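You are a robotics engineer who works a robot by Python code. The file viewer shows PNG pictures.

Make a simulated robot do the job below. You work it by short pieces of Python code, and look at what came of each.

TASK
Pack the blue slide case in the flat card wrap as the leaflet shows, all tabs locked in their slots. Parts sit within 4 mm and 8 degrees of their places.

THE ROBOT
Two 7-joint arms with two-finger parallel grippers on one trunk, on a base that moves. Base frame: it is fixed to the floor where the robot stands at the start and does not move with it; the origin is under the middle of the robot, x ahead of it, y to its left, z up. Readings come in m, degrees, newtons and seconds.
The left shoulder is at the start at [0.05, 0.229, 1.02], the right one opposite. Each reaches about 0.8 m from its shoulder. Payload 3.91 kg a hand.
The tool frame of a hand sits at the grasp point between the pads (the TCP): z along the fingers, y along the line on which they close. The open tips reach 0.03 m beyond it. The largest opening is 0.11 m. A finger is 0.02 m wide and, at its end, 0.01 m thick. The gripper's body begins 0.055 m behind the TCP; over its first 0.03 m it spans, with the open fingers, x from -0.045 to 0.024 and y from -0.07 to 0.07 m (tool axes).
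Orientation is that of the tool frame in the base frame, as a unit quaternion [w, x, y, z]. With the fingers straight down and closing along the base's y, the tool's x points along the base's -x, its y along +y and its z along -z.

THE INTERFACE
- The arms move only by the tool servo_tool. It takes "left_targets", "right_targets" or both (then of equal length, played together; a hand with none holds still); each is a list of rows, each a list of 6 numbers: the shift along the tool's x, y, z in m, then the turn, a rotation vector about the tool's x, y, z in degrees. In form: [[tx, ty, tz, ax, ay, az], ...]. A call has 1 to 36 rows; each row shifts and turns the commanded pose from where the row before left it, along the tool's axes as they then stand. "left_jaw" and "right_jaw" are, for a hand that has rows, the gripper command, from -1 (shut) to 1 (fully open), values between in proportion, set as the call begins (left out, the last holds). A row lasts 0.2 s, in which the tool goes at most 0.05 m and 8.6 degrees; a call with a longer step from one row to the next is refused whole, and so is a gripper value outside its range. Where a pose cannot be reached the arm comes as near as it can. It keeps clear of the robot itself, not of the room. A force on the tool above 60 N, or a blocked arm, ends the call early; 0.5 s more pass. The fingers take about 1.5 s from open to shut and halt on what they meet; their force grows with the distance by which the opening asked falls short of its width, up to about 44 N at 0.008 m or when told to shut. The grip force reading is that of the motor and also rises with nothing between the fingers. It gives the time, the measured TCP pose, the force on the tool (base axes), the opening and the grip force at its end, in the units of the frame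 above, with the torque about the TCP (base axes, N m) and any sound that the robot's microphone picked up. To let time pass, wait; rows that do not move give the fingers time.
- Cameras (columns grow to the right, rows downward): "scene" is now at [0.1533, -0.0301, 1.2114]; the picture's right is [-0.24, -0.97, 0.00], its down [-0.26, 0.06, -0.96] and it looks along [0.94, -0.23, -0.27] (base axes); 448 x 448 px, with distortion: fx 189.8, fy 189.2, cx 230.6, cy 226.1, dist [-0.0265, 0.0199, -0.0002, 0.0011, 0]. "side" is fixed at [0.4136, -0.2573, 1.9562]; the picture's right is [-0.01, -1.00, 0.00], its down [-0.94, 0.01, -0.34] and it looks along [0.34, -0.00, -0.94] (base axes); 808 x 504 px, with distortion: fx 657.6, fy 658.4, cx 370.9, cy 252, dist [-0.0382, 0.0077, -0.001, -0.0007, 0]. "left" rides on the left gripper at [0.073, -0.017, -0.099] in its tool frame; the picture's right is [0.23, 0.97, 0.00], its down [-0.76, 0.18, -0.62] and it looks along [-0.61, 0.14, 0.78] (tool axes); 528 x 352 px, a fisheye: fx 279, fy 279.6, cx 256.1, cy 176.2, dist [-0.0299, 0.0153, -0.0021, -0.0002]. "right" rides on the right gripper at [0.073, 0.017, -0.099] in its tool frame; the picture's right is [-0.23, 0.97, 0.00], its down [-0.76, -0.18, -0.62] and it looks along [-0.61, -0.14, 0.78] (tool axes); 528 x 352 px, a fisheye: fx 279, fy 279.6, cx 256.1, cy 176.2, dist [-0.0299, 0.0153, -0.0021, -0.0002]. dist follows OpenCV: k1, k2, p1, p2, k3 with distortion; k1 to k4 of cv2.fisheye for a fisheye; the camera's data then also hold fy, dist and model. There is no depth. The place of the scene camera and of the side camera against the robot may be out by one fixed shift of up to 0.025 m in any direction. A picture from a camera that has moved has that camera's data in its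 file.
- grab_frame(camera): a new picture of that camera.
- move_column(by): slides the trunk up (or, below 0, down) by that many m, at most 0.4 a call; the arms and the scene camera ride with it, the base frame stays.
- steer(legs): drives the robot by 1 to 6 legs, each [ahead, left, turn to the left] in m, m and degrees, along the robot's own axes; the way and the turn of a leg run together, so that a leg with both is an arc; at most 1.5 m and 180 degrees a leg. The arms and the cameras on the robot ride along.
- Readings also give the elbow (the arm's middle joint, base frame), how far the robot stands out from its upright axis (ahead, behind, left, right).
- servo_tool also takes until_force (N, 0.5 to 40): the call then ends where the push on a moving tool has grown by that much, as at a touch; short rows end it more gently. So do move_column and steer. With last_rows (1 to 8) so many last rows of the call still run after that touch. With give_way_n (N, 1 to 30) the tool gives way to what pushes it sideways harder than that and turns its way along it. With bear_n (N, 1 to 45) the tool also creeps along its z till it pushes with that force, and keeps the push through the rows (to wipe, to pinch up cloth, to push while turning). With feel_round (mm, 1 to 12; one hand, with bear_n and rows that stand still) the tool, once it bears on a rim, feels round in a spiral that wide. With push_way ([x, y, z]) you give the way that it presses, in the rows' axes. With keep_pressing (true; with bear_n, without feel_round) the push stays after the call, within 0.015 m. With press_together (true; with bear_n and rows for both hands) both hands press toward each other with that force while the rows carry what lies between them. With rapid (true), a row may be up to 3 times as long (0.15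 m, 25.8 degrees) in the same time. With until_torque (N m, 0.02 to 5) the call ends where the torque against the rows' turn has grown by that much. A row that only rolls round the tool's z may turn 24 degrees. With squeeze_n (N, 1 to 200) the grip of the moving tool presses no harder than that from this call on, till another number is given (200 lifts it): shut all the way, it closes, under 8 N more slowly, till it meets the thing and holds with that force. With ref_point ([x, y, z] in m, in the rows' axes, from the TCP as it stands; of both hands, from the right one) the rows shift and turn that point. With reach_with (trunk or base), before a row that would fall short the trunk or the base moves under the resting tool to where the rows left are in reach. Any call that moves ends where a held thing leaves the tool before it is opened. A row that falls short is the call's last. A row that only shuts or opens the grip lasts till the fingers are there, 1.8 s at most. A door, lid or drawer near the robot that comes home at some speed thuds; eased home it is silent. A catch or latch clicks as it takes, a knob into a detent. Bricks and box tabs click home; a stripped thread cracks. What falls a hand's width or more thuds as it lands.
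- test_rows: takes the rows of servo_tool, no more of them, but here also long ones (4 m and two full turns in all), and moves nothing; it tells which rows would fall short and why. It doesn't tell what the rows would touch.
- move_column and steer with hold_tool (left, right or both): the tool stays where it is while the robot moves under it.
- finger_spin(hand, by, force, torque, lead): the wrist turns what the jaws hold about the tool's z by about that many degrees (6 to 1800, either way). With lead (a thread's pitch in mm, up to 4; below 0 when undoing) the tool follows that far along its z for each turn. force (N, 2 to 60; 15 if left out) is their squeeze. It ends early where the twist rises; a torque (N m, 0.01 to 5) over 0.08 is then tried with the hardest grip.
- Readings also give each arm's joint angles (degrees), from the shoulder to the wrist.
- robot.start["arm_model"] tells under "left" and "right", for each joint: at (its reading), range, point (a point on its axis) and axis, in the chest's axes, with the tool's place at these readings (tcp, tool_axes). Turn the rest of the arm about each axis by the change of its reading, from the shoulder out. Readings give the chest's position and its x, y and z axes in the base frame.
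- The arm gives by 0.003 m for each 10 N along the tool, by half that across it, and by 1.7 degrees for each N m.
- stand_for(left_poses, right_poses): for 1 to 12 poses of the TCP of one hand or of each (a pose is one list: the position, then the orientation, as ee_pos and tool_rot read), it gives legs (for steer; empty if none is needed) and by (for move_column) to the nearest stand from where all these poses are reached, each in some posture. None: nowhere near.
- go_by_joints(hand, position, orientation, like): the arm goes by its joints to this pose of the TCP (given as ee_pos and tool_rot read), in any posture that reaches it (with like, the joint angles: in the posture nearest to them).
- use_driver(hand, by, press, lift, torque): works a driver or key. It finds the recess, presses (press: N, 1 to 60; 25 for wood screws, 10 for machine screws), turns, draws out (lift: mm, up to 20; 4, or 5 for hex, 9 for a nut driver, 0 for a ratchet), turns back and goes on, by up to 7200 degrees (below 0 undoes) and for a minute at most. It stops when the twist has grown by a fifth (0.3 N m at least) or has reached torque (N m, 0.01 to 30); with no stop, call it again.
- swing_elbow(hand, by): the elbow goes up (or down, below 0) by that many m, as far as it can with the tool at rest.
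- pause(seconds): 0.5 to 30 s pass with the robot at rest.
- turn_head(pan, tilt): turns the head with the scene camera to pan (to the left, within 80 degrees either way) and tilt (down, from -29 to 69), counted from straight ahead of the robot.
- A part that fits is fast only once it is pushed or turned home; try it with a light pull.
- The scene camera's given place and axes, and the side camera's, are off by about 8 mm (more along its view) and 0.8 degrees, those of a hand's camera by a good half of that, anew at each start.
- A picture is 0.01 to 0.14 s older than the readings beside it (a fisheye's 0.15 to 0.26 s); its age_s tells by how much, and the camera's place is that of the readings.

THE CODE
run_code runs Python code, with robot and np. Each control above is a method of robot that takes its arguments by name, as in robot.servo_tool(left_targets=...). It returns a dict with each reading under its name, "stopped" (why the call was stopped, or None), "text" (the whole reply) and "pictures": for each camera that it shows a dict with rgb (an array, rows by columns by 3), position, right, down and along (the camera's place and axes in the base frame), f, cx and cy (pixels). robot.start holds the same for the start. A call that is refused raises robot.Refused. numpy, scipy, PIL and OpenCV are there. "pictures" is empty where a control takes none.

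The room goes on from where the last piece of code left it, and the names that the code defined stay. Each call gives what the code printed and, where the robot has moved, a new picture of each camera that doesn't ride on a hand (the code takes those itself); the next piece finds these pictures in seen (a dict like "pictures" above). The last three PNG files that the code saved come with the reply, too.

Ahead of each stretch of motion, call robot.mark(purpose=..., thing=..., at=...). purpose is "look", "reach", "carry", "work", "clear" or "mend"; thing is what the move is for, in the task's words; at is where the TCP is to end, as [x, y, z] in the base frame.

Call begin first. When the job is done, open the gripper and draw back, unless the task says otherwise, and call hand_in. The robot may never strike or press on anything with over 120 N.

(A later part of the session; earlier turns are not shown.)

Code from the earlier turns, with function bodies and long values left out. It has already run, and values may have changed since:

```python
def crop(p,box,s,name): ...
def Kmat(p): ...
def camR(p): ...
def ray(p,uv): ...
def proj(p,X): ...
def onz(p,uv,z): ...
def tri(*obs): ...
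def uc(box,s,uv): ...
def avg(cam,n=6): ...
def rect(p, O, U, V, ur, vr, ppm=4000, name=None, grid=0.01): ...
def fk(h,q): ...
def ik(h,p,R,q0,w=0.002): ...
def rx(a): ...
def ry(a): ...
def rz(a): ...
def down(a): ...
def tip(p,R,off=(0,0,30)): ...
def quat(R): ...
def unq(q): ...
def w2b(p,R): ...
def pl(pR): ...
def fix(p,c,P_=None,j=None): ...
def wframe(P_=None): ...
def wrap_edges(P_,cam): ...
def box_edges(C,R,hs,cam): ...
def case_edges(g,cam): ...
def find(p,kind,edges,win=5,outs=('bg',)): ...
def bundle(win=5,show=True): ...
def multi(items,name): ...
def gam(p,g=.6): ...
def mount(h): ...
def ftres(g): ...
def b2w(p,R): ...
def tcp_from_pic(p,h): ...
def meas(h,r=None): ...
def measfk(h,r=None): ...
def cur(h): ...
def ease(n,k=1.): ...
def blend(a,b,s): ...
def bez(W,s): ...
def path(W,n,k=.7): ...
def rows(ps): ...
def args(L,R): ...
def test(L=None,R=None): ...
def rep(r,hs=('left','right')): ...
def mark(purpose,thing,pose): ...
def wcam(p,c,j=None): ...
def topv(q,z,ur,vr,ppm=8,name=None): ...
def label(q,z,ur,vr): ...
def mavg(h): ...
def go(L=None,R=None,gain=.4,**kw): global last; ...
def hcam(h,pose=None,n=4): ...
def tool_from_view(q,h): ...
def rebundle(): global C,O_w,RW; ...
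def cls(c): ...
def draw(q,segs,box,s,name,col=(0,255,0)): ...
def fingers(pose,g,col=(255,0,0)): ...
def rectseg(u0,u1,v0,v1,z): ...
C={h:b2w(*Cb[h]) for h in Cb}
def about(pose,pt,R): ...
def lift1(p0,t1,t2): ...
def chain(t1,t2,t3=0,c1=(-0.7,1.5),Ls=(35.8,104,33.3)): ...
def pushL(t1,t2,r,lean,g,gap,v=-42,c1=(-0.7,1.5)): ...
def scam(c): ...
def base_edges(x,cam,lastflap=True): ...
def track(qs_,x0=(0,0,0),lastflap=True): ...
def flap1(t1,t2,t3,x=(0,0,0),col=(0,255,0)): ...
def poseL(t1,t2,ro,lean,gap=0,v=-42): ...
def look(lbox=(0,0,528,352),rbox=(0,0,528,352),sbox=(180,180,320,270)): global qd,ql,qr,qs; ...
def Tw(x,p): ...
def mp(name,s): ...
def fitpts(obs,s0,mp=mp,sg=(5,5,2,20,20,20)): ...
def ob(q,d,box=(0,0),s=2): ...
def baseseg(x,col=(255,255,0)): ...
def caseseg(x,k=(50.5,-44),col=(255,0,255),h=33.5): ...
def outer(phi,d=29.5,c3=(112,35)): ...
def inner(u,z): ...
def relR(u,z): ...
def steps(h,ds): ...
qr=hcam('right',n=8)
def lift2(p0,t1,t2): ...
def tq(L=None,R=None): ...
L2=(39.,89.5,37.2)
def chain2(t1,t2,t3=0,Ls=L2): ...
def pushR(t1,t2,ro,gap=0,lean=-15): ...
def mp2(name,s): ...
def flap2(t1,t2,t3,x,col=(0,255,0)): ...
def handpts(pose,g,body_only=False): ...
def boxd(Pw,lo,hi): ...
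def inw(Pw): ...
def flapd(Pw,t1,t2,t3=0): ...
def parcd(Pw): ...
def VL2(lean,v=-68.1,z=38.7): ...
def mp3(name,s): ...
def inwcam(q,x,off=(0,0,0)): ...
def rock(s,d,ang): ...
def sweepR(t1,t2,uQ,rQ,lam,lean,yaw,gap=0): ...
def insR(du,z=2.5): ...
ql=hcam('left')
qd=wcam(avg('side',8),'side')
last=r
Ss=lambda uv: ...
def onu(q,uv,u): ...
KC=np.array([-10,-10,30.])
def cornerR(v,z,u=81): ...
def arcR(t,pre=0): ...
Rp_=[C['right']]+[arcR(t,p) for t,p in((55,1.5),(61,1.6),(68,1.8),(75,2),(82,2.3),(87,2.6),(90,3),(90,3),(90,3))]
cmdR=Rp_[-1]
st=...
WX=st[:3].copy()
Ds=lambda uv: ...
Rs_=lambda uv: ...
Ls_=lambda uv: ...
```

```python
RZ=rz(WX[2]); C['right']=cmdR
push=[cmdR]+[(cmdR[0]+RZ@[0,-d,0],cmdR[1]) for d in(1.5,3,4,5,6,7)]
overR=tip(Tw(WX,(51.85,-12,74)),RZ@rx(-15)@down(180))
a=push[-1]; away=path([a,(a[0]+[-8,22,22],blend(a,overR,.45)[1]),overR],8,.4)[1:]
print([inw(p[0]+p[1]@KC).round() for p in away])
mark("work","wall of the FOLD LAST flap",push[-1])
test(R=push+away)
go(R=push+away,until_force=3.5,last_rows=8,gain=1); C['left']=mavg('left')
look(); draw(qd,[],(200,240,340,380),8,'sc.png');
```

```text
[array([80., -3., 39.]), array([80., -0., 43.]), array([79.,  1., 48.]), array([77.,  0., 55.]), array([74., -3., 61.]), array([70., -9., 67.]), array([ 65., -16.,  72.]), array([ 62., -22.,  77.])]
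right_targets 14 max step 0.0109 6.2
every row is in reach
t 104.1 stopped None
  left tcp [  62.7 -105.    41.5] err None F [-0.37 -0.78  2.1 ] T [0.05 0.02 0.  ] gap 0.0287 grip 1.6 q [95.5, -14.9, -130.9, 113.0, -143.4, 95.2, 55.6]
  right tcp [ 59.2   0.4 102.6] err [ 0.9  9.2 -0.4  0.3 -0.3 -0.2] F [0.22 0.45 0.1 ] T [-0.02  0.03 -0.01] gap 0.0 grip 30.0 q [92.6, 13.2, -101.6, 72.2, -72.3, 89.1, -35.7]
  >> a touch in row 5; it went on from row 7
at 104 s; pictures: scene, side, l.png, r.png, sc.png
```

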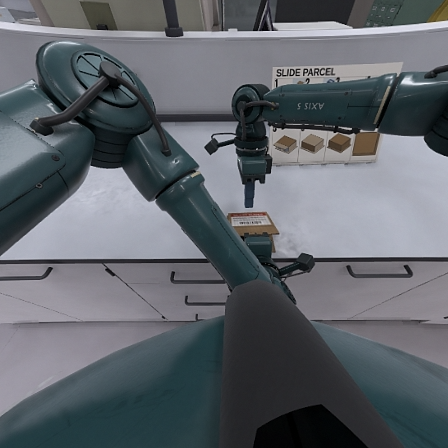

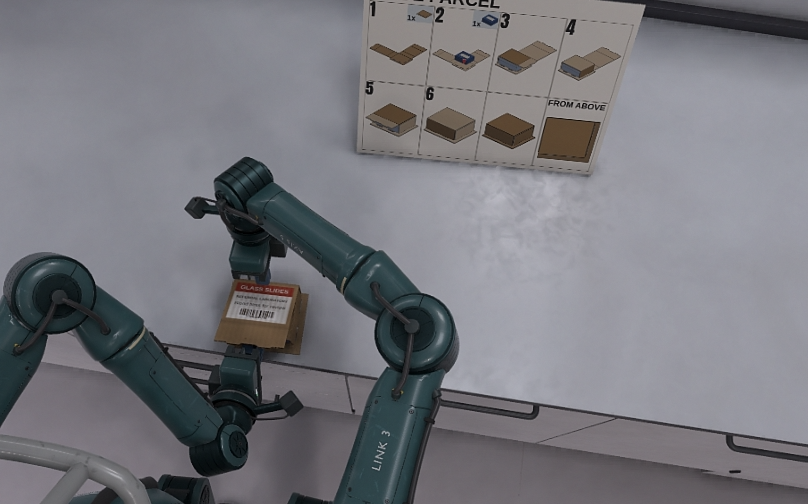

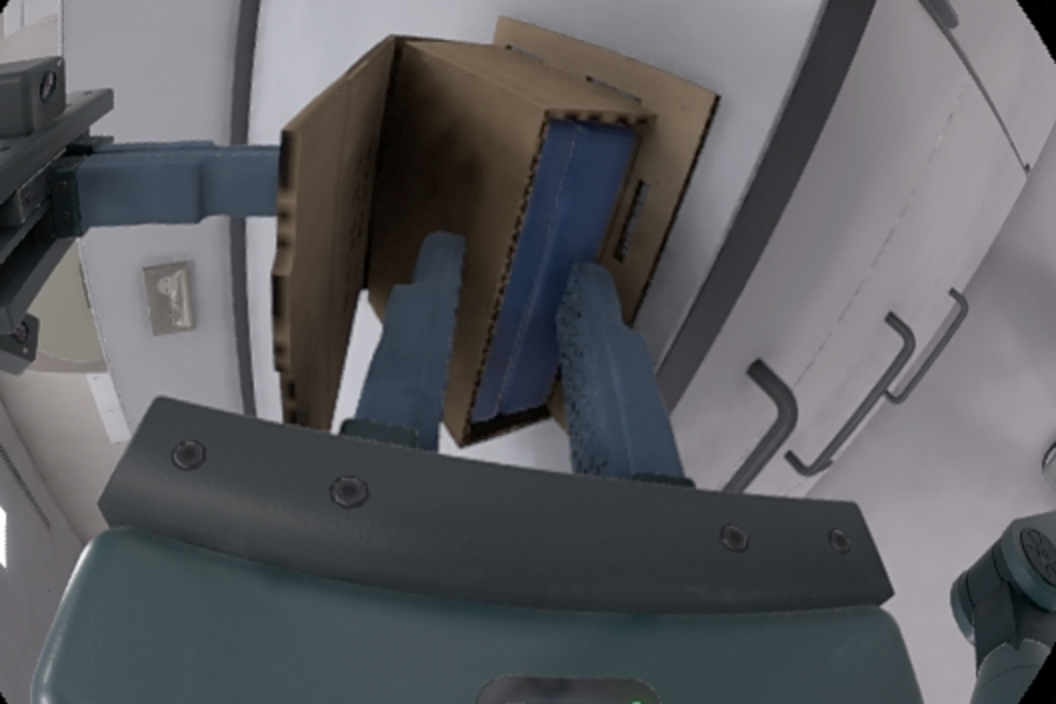

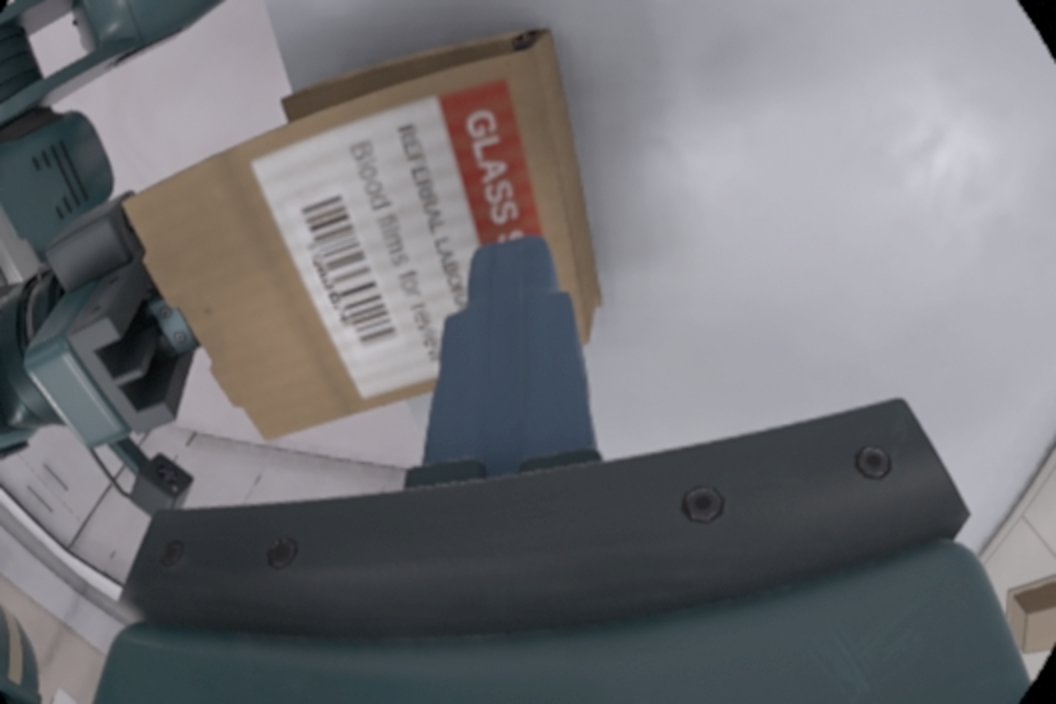

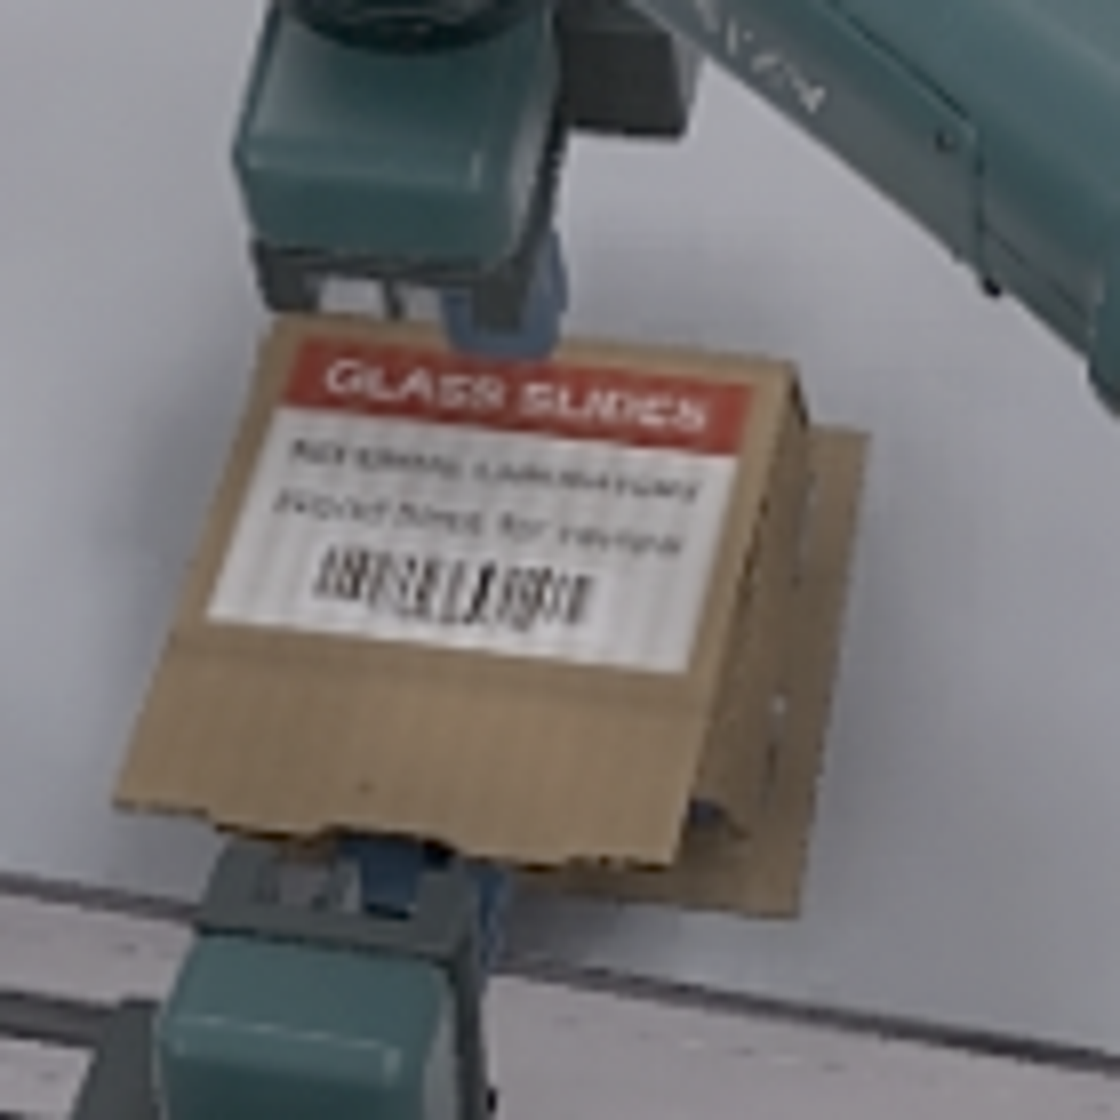

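```python
st=fitpts(ob(ql,dict(bNR=(717,95),bFR=(501,16),eRi=(296,129),c2R=(393,34),sNL=(463,448)))+ob(qr,dict(eL=(122,201),eR=(269,440),sNL=(281,100)))
 +ob(qd,dict(c2R=(792,362),c2L=(277,315),eR=(675,862),eL=(110,803),bFR=(870,432),bNR=(801,916)),(200,240),8),np.r_[WX,88,66,0],mp3,(20,20,10,20,20,1))
WX=st[:3].copy(); RZ=rz(WX[2]); print(chain2(*st[3:6]))
print('left upper',inw(C['left'][0]+C['left'][1]@[0,-14.3,30]),'right tip',inw(C['right'][0]+C['right'][1]@[0,0,30]))
topv(inwcam(ql,st),2.8,(-10,125),(-110,-70),9,'top.png')
gL=28.5; c=C['left']
def outL(v,z,lean=45,g=None): return tip(Tw(WX,(51.3,v,z)),rz(WX[2])@rx(lean)@down(0),(0,(g or gL)/2+10,30))
readyL=outL(-163,58,40)
Lp=path([c,(c[0]-c[1][:,2]*62+[0,0,6],blend(c,readyL,.3)[1]),readyL],10,.6)
print([round(float(flapd(handpts(p,gL),*st[3:5])),1) for p in Lp]); print([round(float(flapd(handpts(readyL,gL),st[3],t)),1) for t in(70,75,80,85,90)])
g2R=44.
VR=tip(Tw(WX,(51.85,-35.3,45.3)),RZ@rx(-13)@down(180),(0,-g2R/2,30))
Rp_=[C['right']]*6+path([C['right'],(VR[0]+[0,3,18],VR[1]),VR],8,.6); Lp+=[Lp[-1]]*4
for p in Rp_[6:]: print(inw(p[0]+p[1]@[0,-g2R/2,30]).round(1),inw(p[0]+p[1]@[0,g2R/2,30]).round(1))
test(Lp,Rp_)
tq([c,Lp[5],readyL,outL(-120,60),outL(-120,40),outL(-115,20),outL(-97,10)],[C['right']]*3+[VR]*4)
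```

```text
[ 6.9 -8.   3.  87.1 65.7 -0.   1.1  0.7  1.6 -0.8 -1.   0.7 -0.1  0.1  0.1] res [ 0.3 -1.2 -0.7 -0.1  0.1  0.  -0.2  0.8 -0.  -0.1  0.1  0.3 -0.3  0.  -0.3 -0.7  0.2  0.2  0.2 -0.8 -0.3  0.1  0.  -0.4  0.   0.  -0.3  0.8]
[array([1.8, 1.5]), array([ 3.7568, 40.4509]), array([-75.8963,  81.2632]), array([-108.9991,   98.235 ])]
left upper [ 51.5416 -66.7022  38.1342] right tip [52.8458 -1.9903 73.6053]
[12.6, 11.7, 10.5, 9.3, 8.3, 11.5, 13.3, 14.0, 14.9, 15.6, 16.3]
[9.5, 10.0, 16.3, 24.7, 33.7]
[ 53.  -23.3  79.2] [52.7 19.3 68. ]
[ 52.9 -24.6  76.9] [52.6 18.  65.9]
[ 52.7 -26.5  73.1] [52.5 16.2 62.4]
[ 52.4 -28.7  68.3] [52.3 14.1 57.8]
[ 52.2 -30.8  62.8] [52.1 12.  52.6]
[ 52.  -32.6  57.1] [52.  10.2 47.1]
[ 51.9 -34.   52. ] [51.9  8.9 42. ]
[ 51.9 -34.8  47.9] [51.9  8.  38. ]
[ 51.9 -35.3  45.3] [51.9  7.6 35.4]
left_targets 14 max step 0.0126 2.7
right_targets 14 max step 0.0058 0.4
every row is in reach
    every row is in reach
at 104 s; pictures: scene, side, top.png
```

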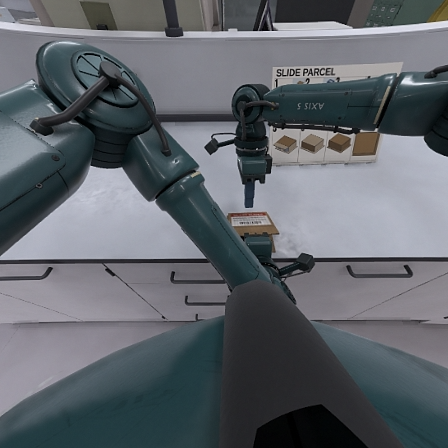

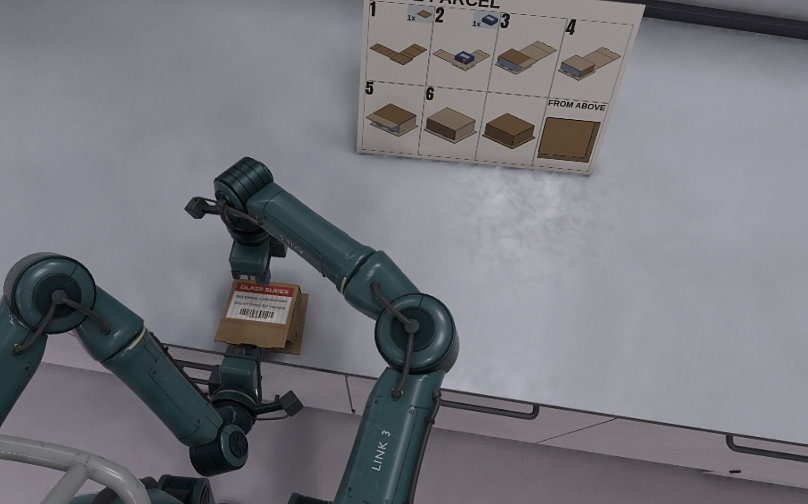

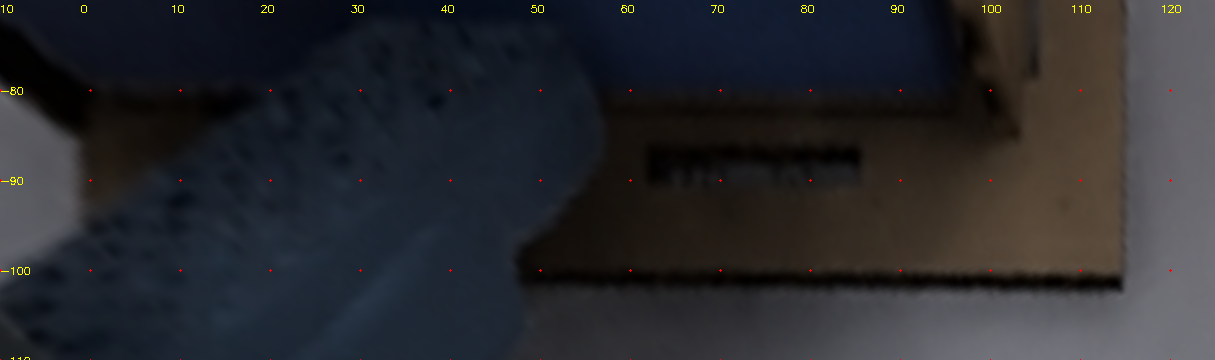

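```python
VR2=(VR[0]+RZ@[0,-1.6,0],VR[1]); Rp_+=[VR2]; Lp+=[Lp[-1]]
mark("work","FOLD LAST flap of the card wrap",VR2)
go(Lp,Rp_,left_jaw=2*31.5/110-1,right_jaw=2*g2R/110-1,gain=.6)
look(); draw(qd,[],(200,240,340,380),8,'sc.png');
```

```text
t 107.1 stopped None
  left tcp [  68.1 -167.6   96.1] err [ 1.5  1.2 -0.5 -0.   0.1  0.1] F [0.67 0.22 0.1 ] T [-0.02 -0.02 -0.01] gap 0.032 grip 0.1 q [98.9, -8.1, -111.5, 122.6, -123.1, 95.0, 47.5]
  right tcp [ 58.7 -14.8  74.2] err [-0.5 -0.8  4.6  0.   0.  -0.1] F [2.46 1.56 7.3 ] T [ 0.21 -0.04 -0.09] gap 0.0443 grip 0.0 q [90.5, 15.1, -102.9, 77.7, -75.5, 84.3, -31.8]
at 107 s; pictures: scene, side, l.png, r.png, sc.png
```

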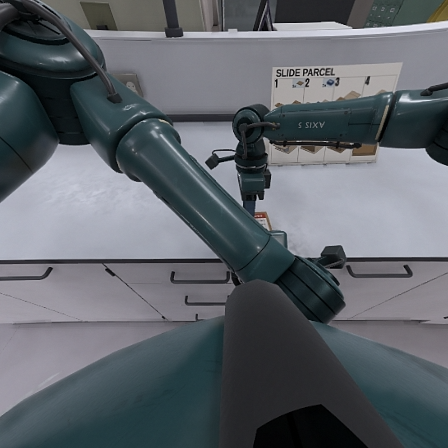

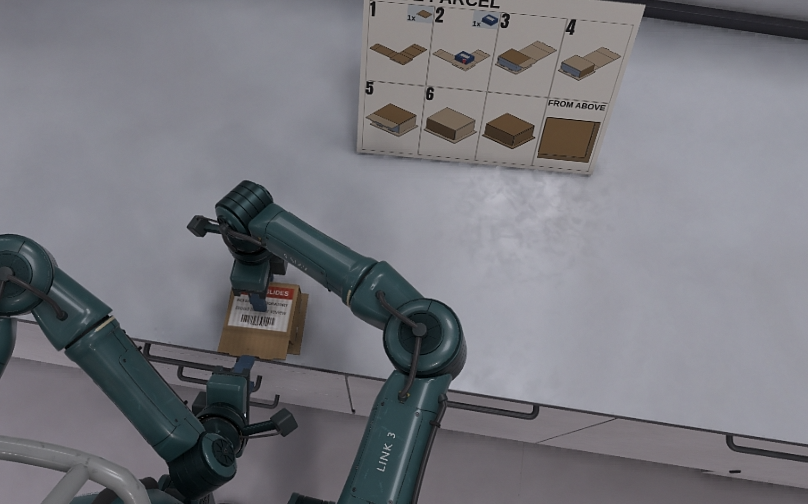

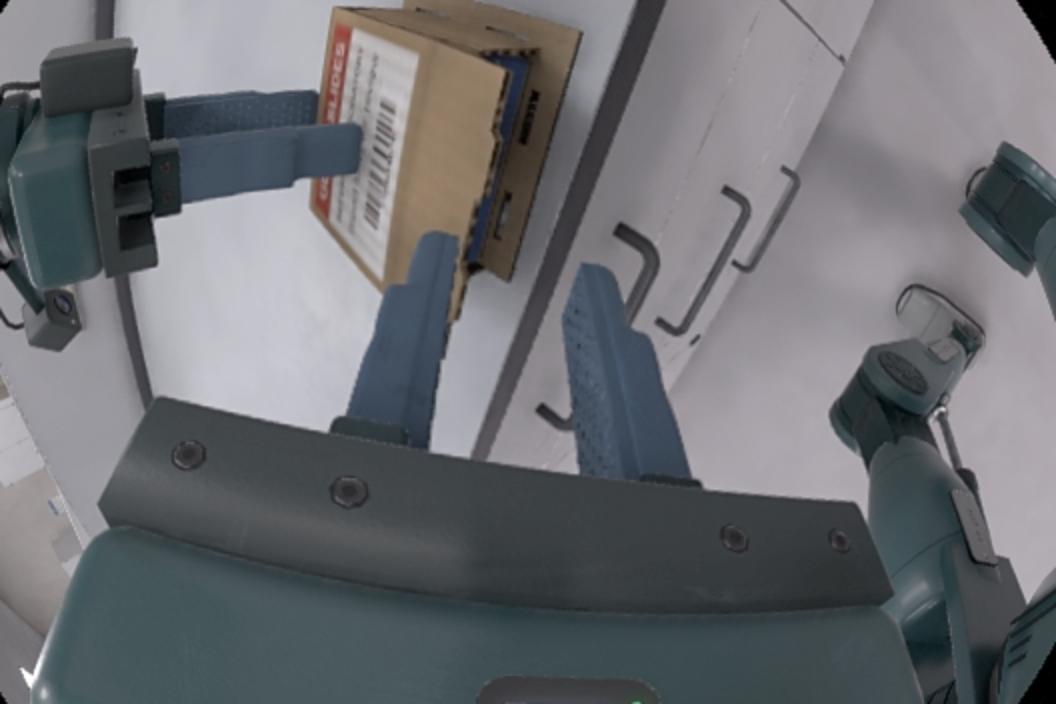

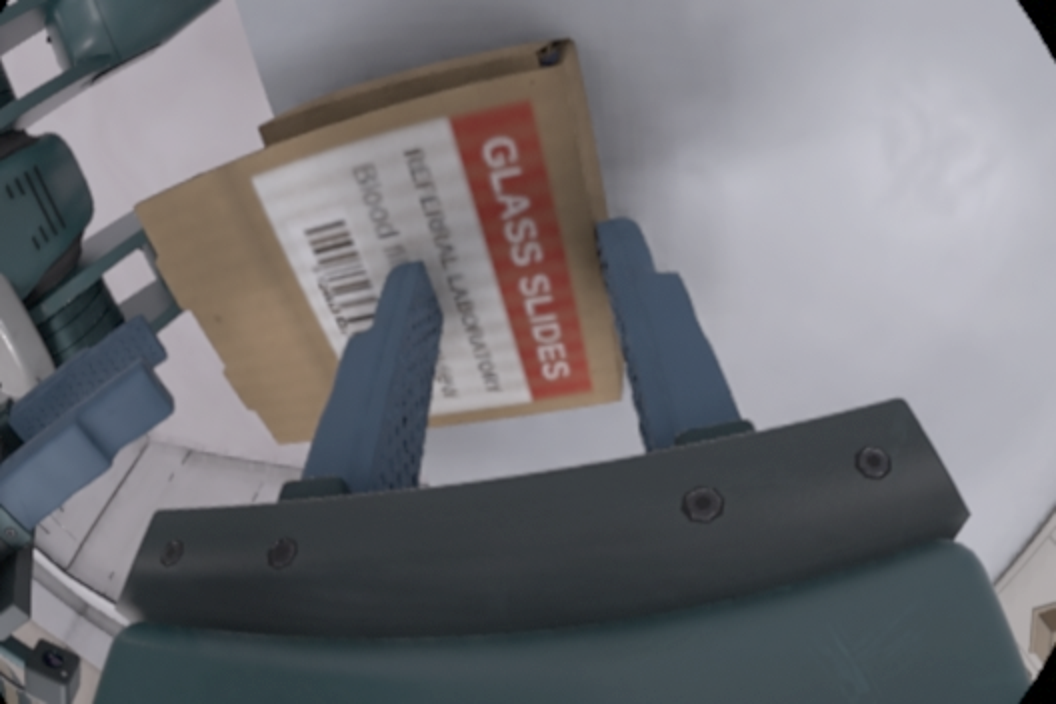

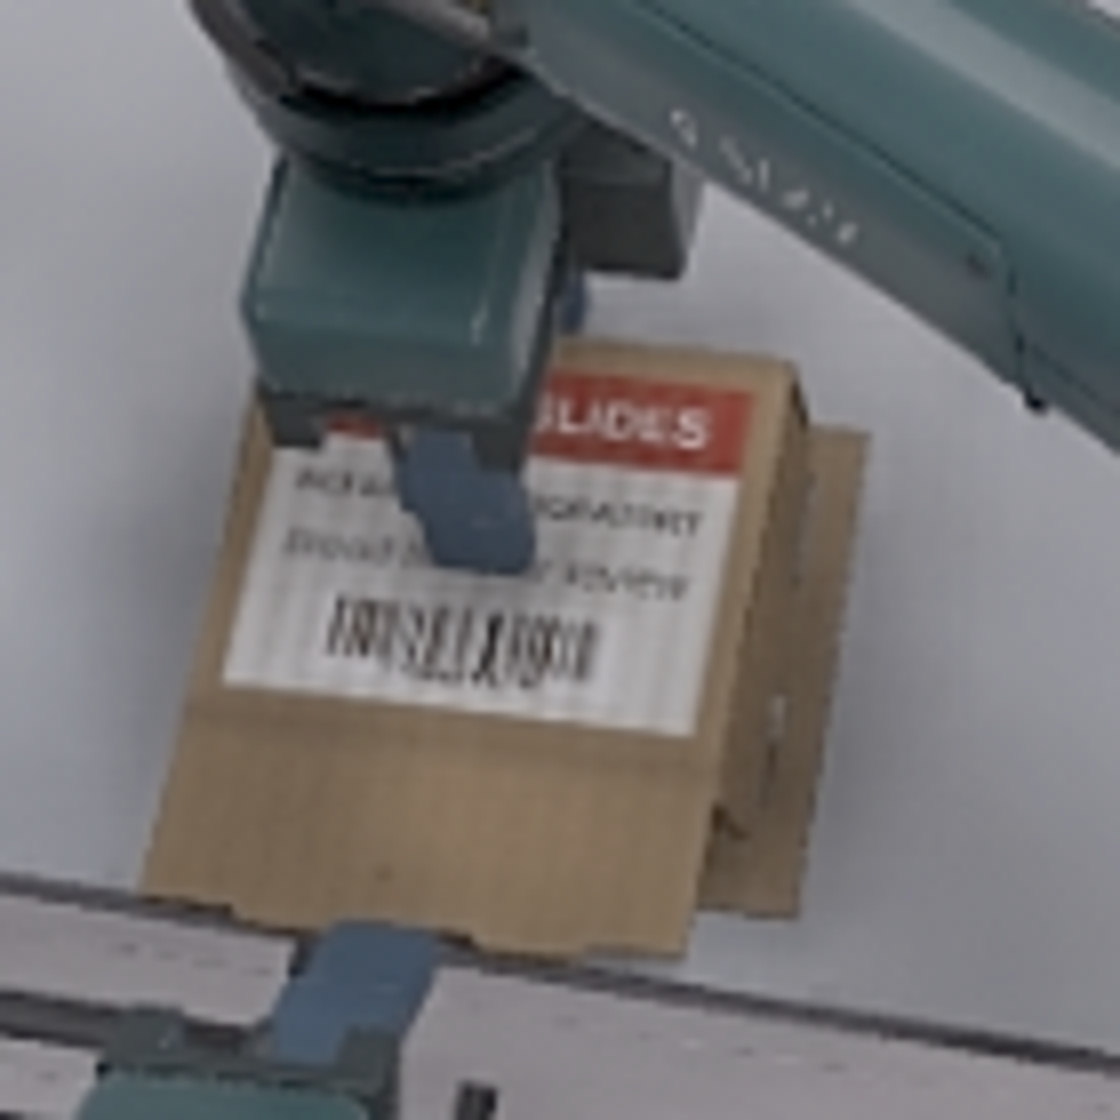

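```python
print(C, VR2, readyL, WX)
look()
```

```text
{'left': (array([  67.4995, -168.0936,   96.2887]), array([[ 0.9986,  0.0401, -0.035 ],
       [ 0.0532, -0.7652,  0.6416],
       [-0.0011, -0.6425, -0.7663]])), 'right': (array([ 58.8901, -14.4586,  72.3375]), array([[-0.9987, -0.0492,  0.0111],
       [-0.0505,  0.9732, -0.2244],
       [ 0.0002, -0.2247, -0.9744]]))} (array([ 59.1696, -13.9837,  69.5822]), array([[-0.9987, -0.0503,  0.0116],
       [-0.0517,  0.9731, -0.2247],
       [-0.    , -0.225 , -0.9744]])) (array([  66.6282, -168.7968,   96.5689]), array([[ 0.9987,  0.0396, -0.0332],
       [ 0.0517, -0.765 ,  0.6419],
       [ 0.    , -0.6428, -0.766 ]])) [ 6.9385 -7.9589  2.9616]
at 107 s; pictures: l.png, r.png, sc.png
```

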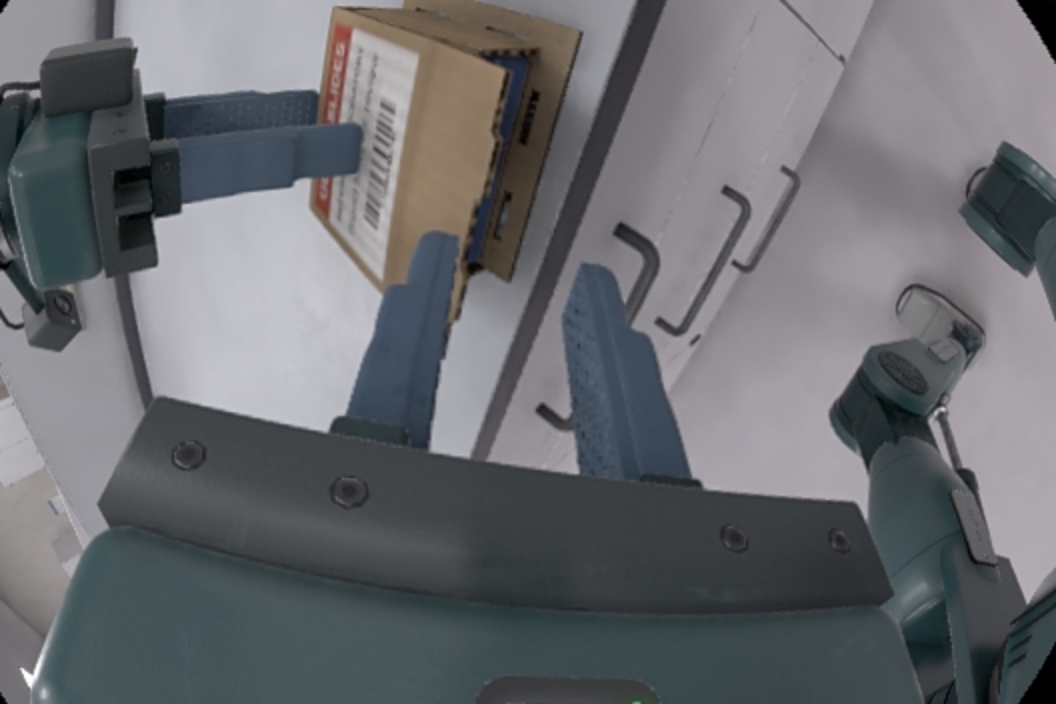

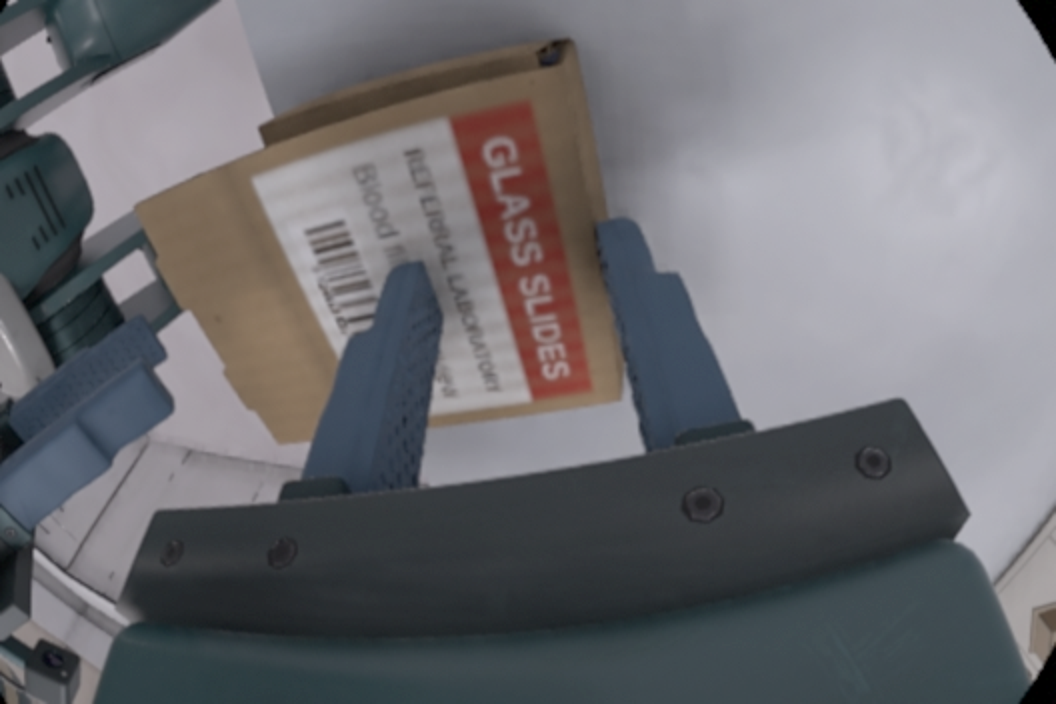

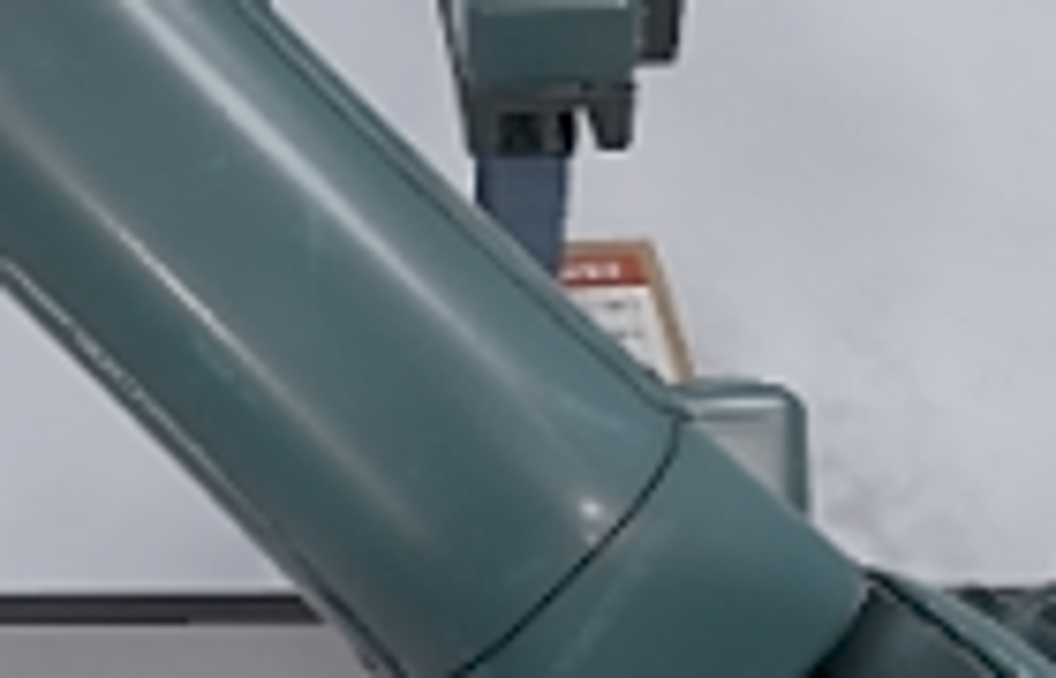

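```python
draw(ql,[],(140,0,316,176),6,'l.png')
draw(qr,[],(50,0,350,240),4,'r.png')
m=mavg('right'); print(m[0], [inw(m[0]+m[1]@np.array([0,s*22.15,30])).round(1) for s in(-1,1)])
print(L2)
```

```text
[ 58.7038 -14.7752  74.1743] [array([ 51.3, -37.8,  49.9]), array([51.4,  5.4, 40. ])]
(39.0, 89.5, 37.2)
at 107 s; pictures: l.png, r.png
```

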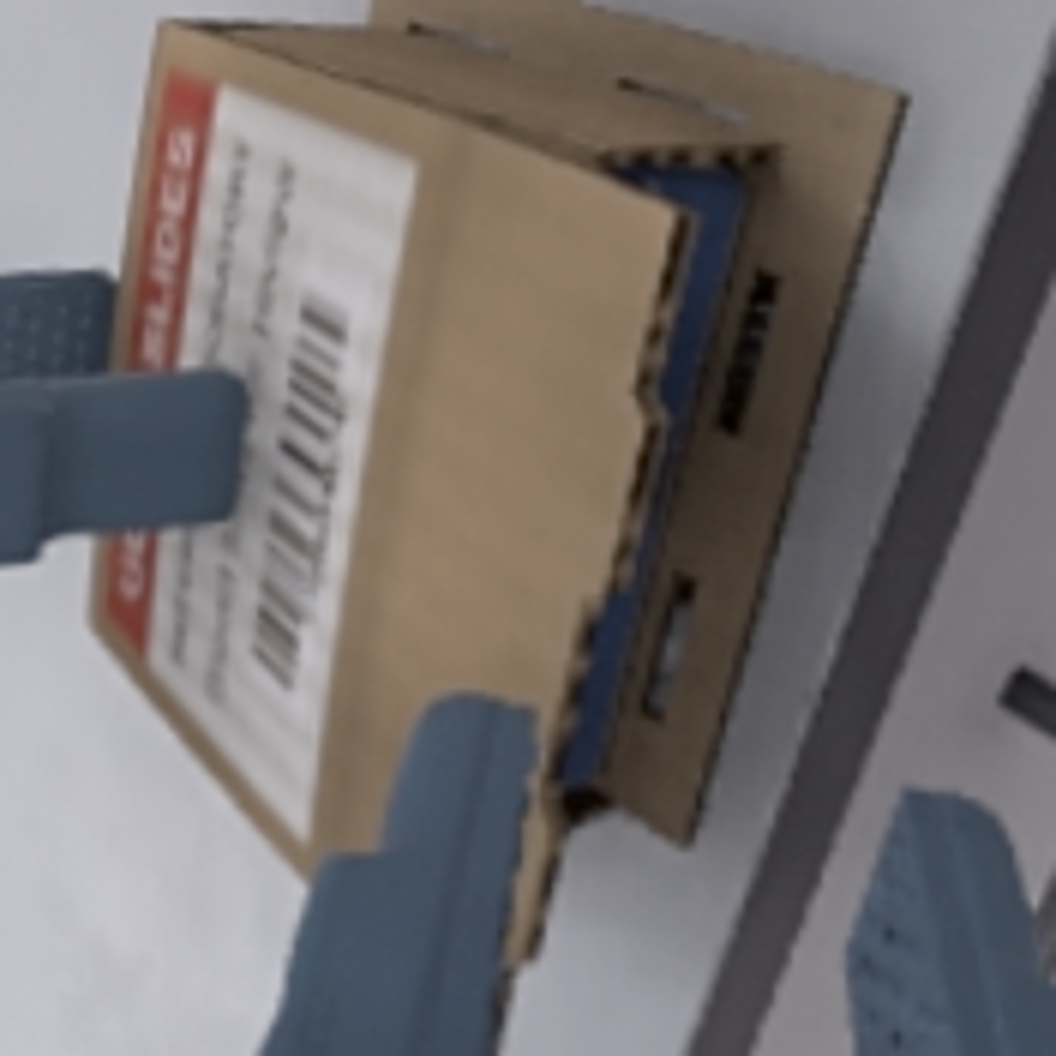

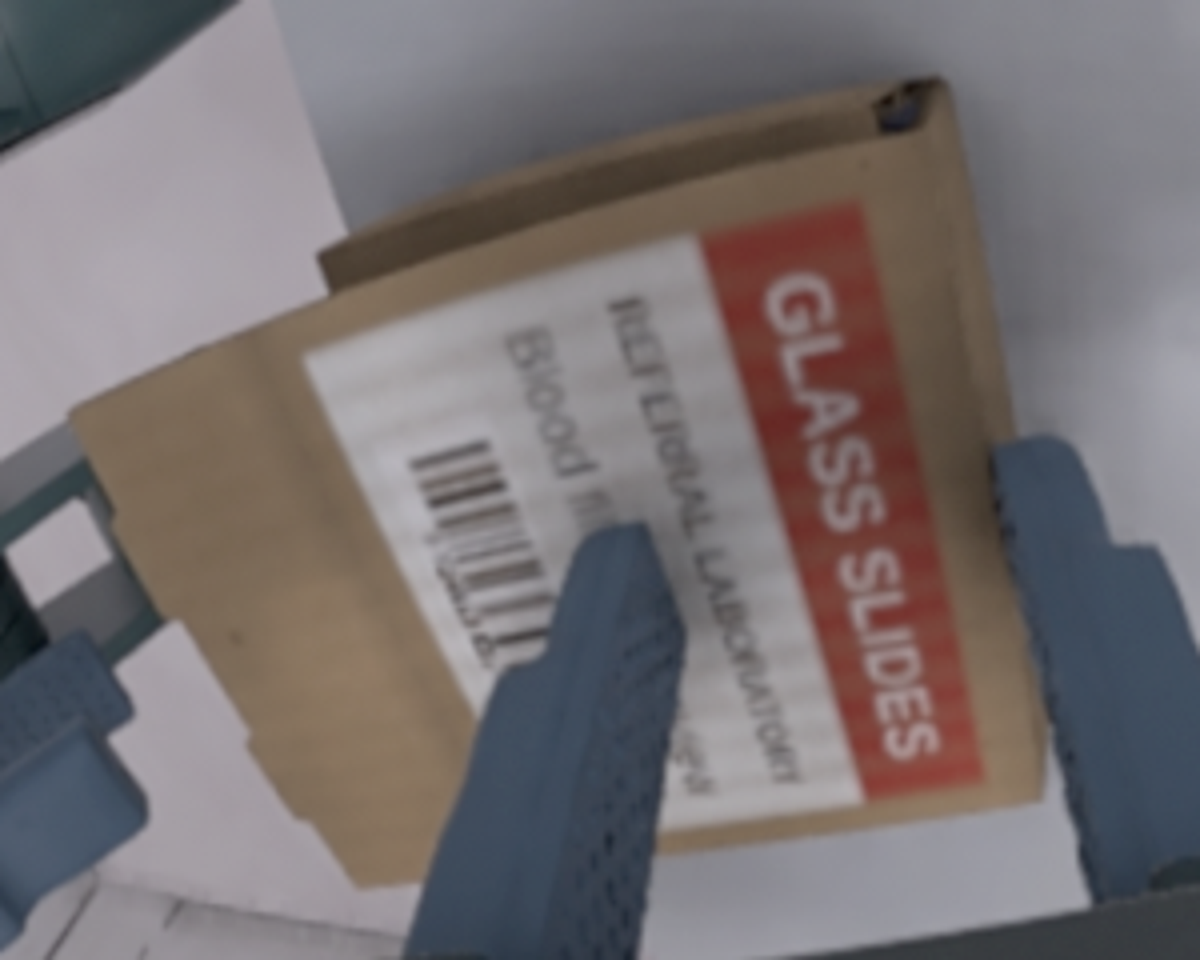

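```python
o=ob(ql,dict(c2R=(163,22),c3R=(470,128),eR=(674,205),c2L=(88,622),bNR=(900,92),bNL=(688,843)),(140,0),6)+ob(qr,dict(eL=(70,415),eR=(360,888),c2R=(1040,798),c3L=(228,342),sNL=(325,262)),(50,0),4)
s=fitpts(o,np.r_[WX,87,83,0],mp3,(20,20,10,20,20,20))
print([p.round(1) for p in chain2(*s[3:6])])
def fing(pose,g):
    out=[]
    for sg in(-1,1):
        P=[pose[0]+pose[1]@np.array([x,sg*(g/2+t),30]) for x,t in((-10,0),(10,0),(10,10),(-10,10))]
        out+=[(P[i],P[(i+1)%4],(255,255,0)) for i in range(4)]
    return out
segs=flap2(*s[3:6],s[:3])+fing(mavg('right'),44.3)
draw(ql,segs,(140,0,316,176),6,'l.png'); _=draw(qr,segs,(50,0,350,240),4,'r.png')
print(last['text'])
```

```text
[ 7.8 -6.4  2.8 87.8 80.1  3.1  1.4  0.1  0.8 -1.5 -0.1  2.6] res [-0.  -0.2 -2.1 -1.   0.9  0.2  1.2  0.6 -0.2 -0.7 -0.5  0.5 -0.2  0.1 -0.1  0.7 -0.2  0.4  3.9 -0.8 -0.8 -0.3]
[array([1.8, 1.5]), array([ 3.3, 40.5]), array([-84.2,  59.4]), array([-120.9,   65.2])]
clock: 107.1
left_ee_pos: [0.5648, -0.0792, 0.9954]
left_tool_rot: [0.227, -0.621, 0.705, -0.255]
left_ft_force: [0.1, -0.7, 0.1]
left_torque: [-0.02, 0.02, -0.01]
left_finger_gap: 0.032
left_grasp_force: 0.1
left_joint angles: [98.9, -8.1, -111.5, 122.6, -123.1, 95.0, 47.5]
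left_elbow: [0.6392, 0.1241, 1.2652]
right_ee_pos: [0.7181, -0.0966, 0.9727]
right_tool_rot: [-0.085, 0.746, 0.656, -0.075]
right_ft_force: [1.1, -2.7, 7.3]
right_torque: [-0.08, -0.2, -0.09]
right_finger_gap: 0.0443
right_grasp_force: 0.0
right_joint angles: [90.5, 15.1, -102.9, 77.7, -75.5, 84.3, -31.8]
right_elbow: [0.5656, -0.3245, 1.2215]
left joints allow a turn about the tool's z of: [150.0, -140.0]
right joints allow a turn about the tool's z of: [220.0, -140.0]
trunk travel left (down, up): [-0.444, 0.059]
robot x, y, heading: [0.2705, 0.0193, -9.9]
stands out: [0.561, 0.295, 0.295, 0.358]
chest position: [0.2652, 0.0218, 1.2252]
chest axes: [[0.986, -0.1665, 0.0005], [0.1665, 0.986, 0.0003], [-0.0006, -0.0002, 1.0]]
head pan, tilt: [0.0, 52.0]
at 107 s; pictures: l.png, r.png
```

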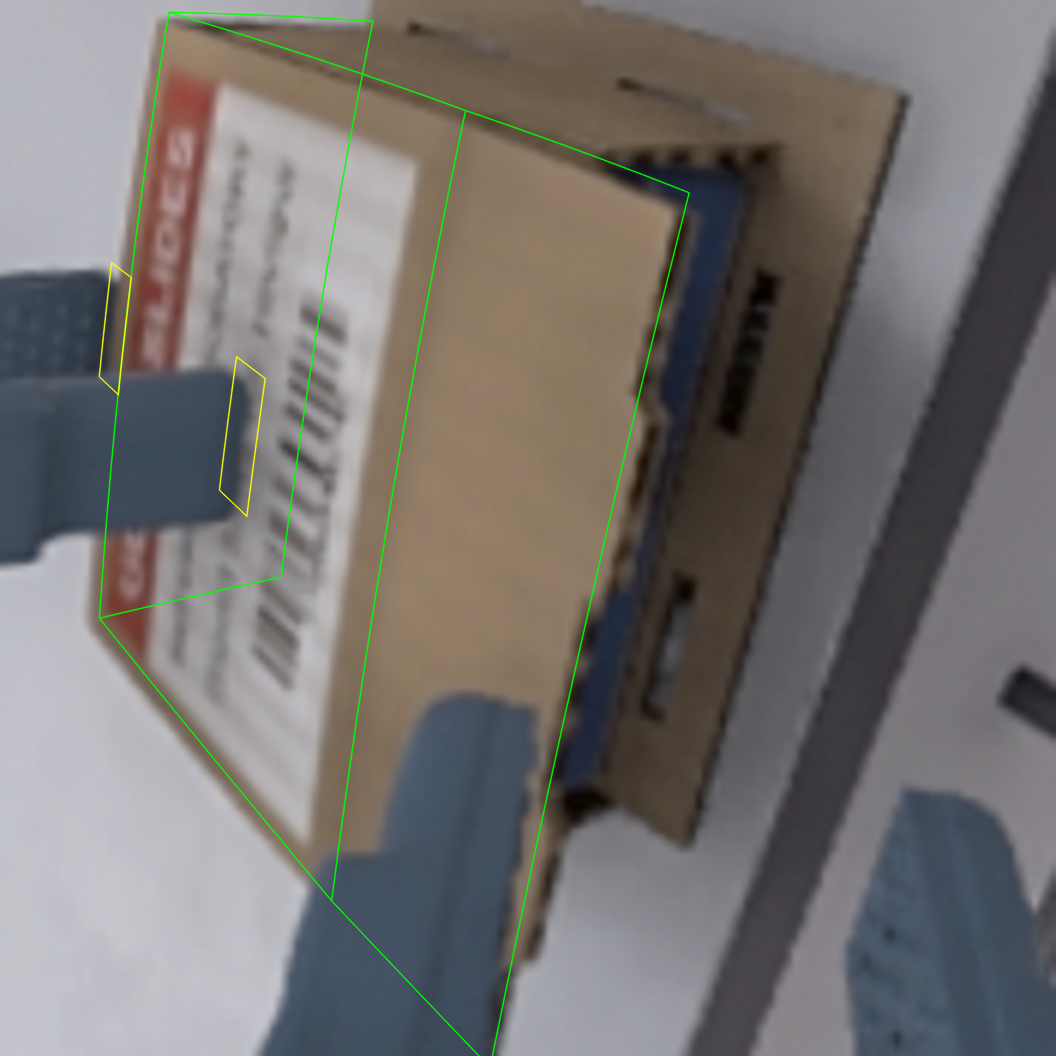

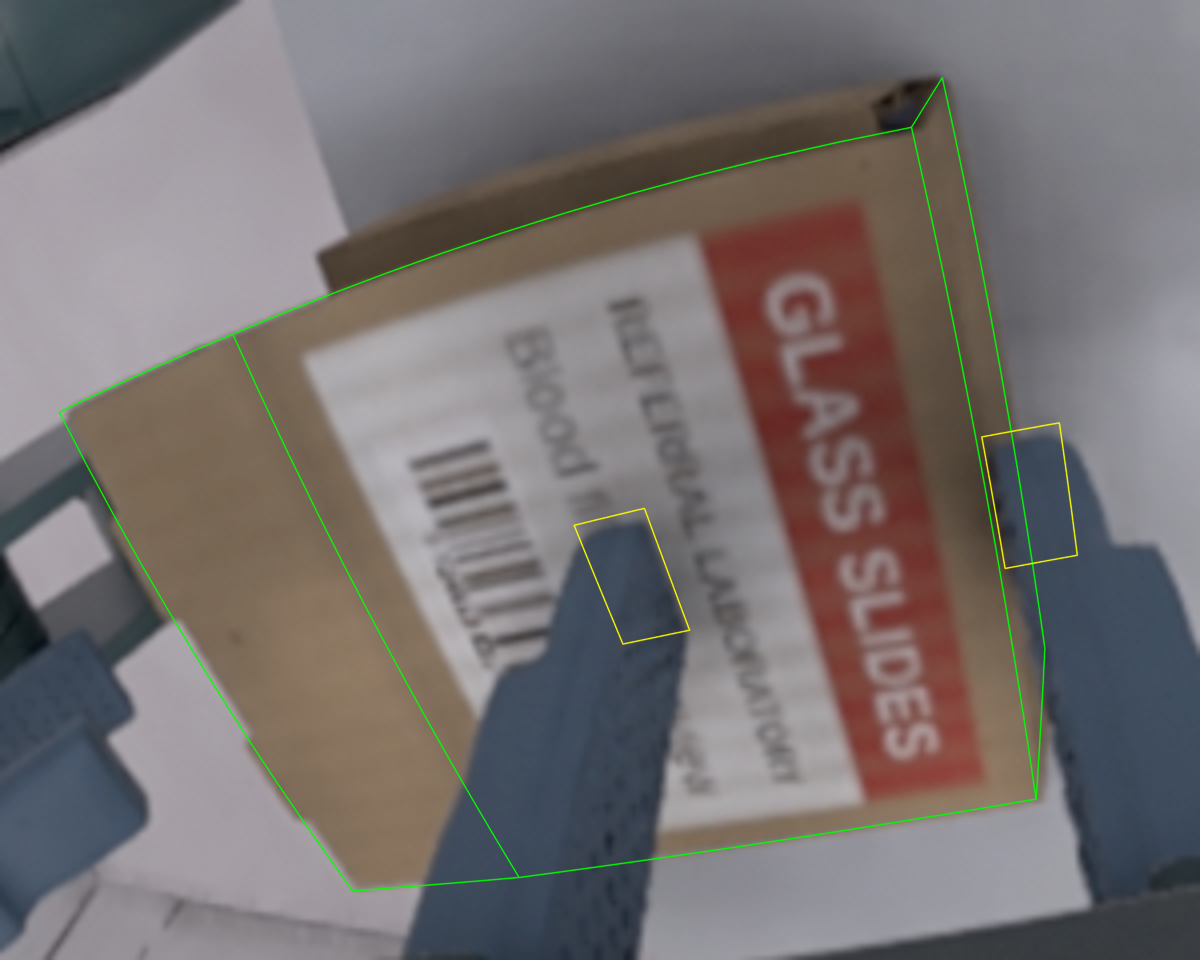

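```python
WX_old=WX.copy()
RR=VR2[1]
g2R=48.5
A_t=Tw(WX_old,(51.85,-39.3,44.6))
VR3=tip(A_t,RR,(0,-g2R/2,30))
print('B', inw(VR3[0]+RR@np.array([0,g2R/2,30])).round(1), VR3[0], VR2[0])
mark('mend','FOLD LAST flap of the card wrap',VR3)
up=(VR2[0]+[0,0,5.5],RR)
go(R=path([VR2,up],2))
```

```text
B [51.9  8.  33.7] [ 59.1803 -14.1911  68.376 ] [ 59.1696 -13.9837  69.5822]
t 108.0 stopped None
  left tcp [  67.6 -167.3   96.1] err None F [0.64 0.42 0.4 ] T [ 0.03  0.02 -0.02] gap 0.032 grip 0.0 q [99.0, -8.1, -111.5, 122.7, -123.1, 95.1, 47.5]
  right tcp [ 57.4 -15.8  76.1] err [-1.7 -1.8  1.  -0.4  0.  -0. ] F [-0.41  0.03 -0.3 ] T [-0.01  0.03 -0.01] gap 0.0444 grip 0.1 q [90.7, 15.0, -102.8, 77.7, -75.0, 84.7, -31.8]
at 108 s; pictures: scene, side
```

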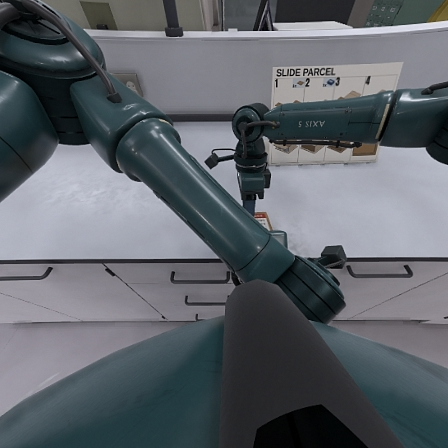

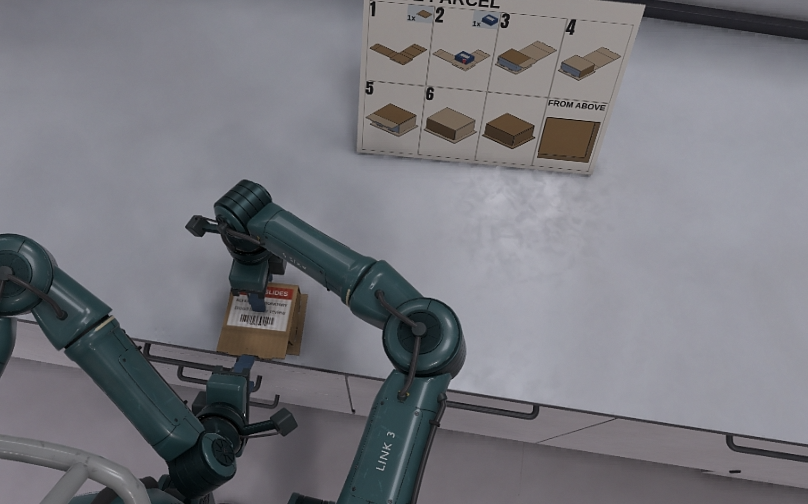

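```python
c0=(up[0]+[-0.8,-1.0,0.5],RR)
go(R=[c0,(c0[0]+[0.3,0.7,-0.2],RR)]+path([(c0[0]+[0.3,0.7,-0.2],RR),VR3],3)[1:],right_jaw=2*g2R/110-1,gain=.3)
look((140,0,316,176),(50,0,350,240))
m=mavg('right'); print([inw(m[0]+m[1]@np.array([0,s_*g2R/2,30])).round(1) for s_ in(-1,1)])
```

```text
t 109.2 stopped None
  left tcp [  67.7 -167.5   95.9] err None F [-0.13  0.18 -0.4 ] T [ 0.    0.   -0.01] gap 0.032 grip 0.1 q [98.9, -8.1, -111.5, 122.7, -123.1, 95.0, 47.5]
  right tcp [ 58.5 -16.8  68.2] err [-0.7 -2.6 -0.2 -0.4 -0.  -0.1] F [-0.27 -0.76  1.2 ] T [-0.07  0.04 -0.02] gap 0.0484 grip 0.4 q [89.9, 15.0, -103.1, 77.4, -75.6, 84.1, -32.0]
[array([ 51. , -42. ,  44.6]), array([51.1,  5.1, 33.4])]
at 109 s; pictures: scene, side, l.png, r.png, sc.png
```

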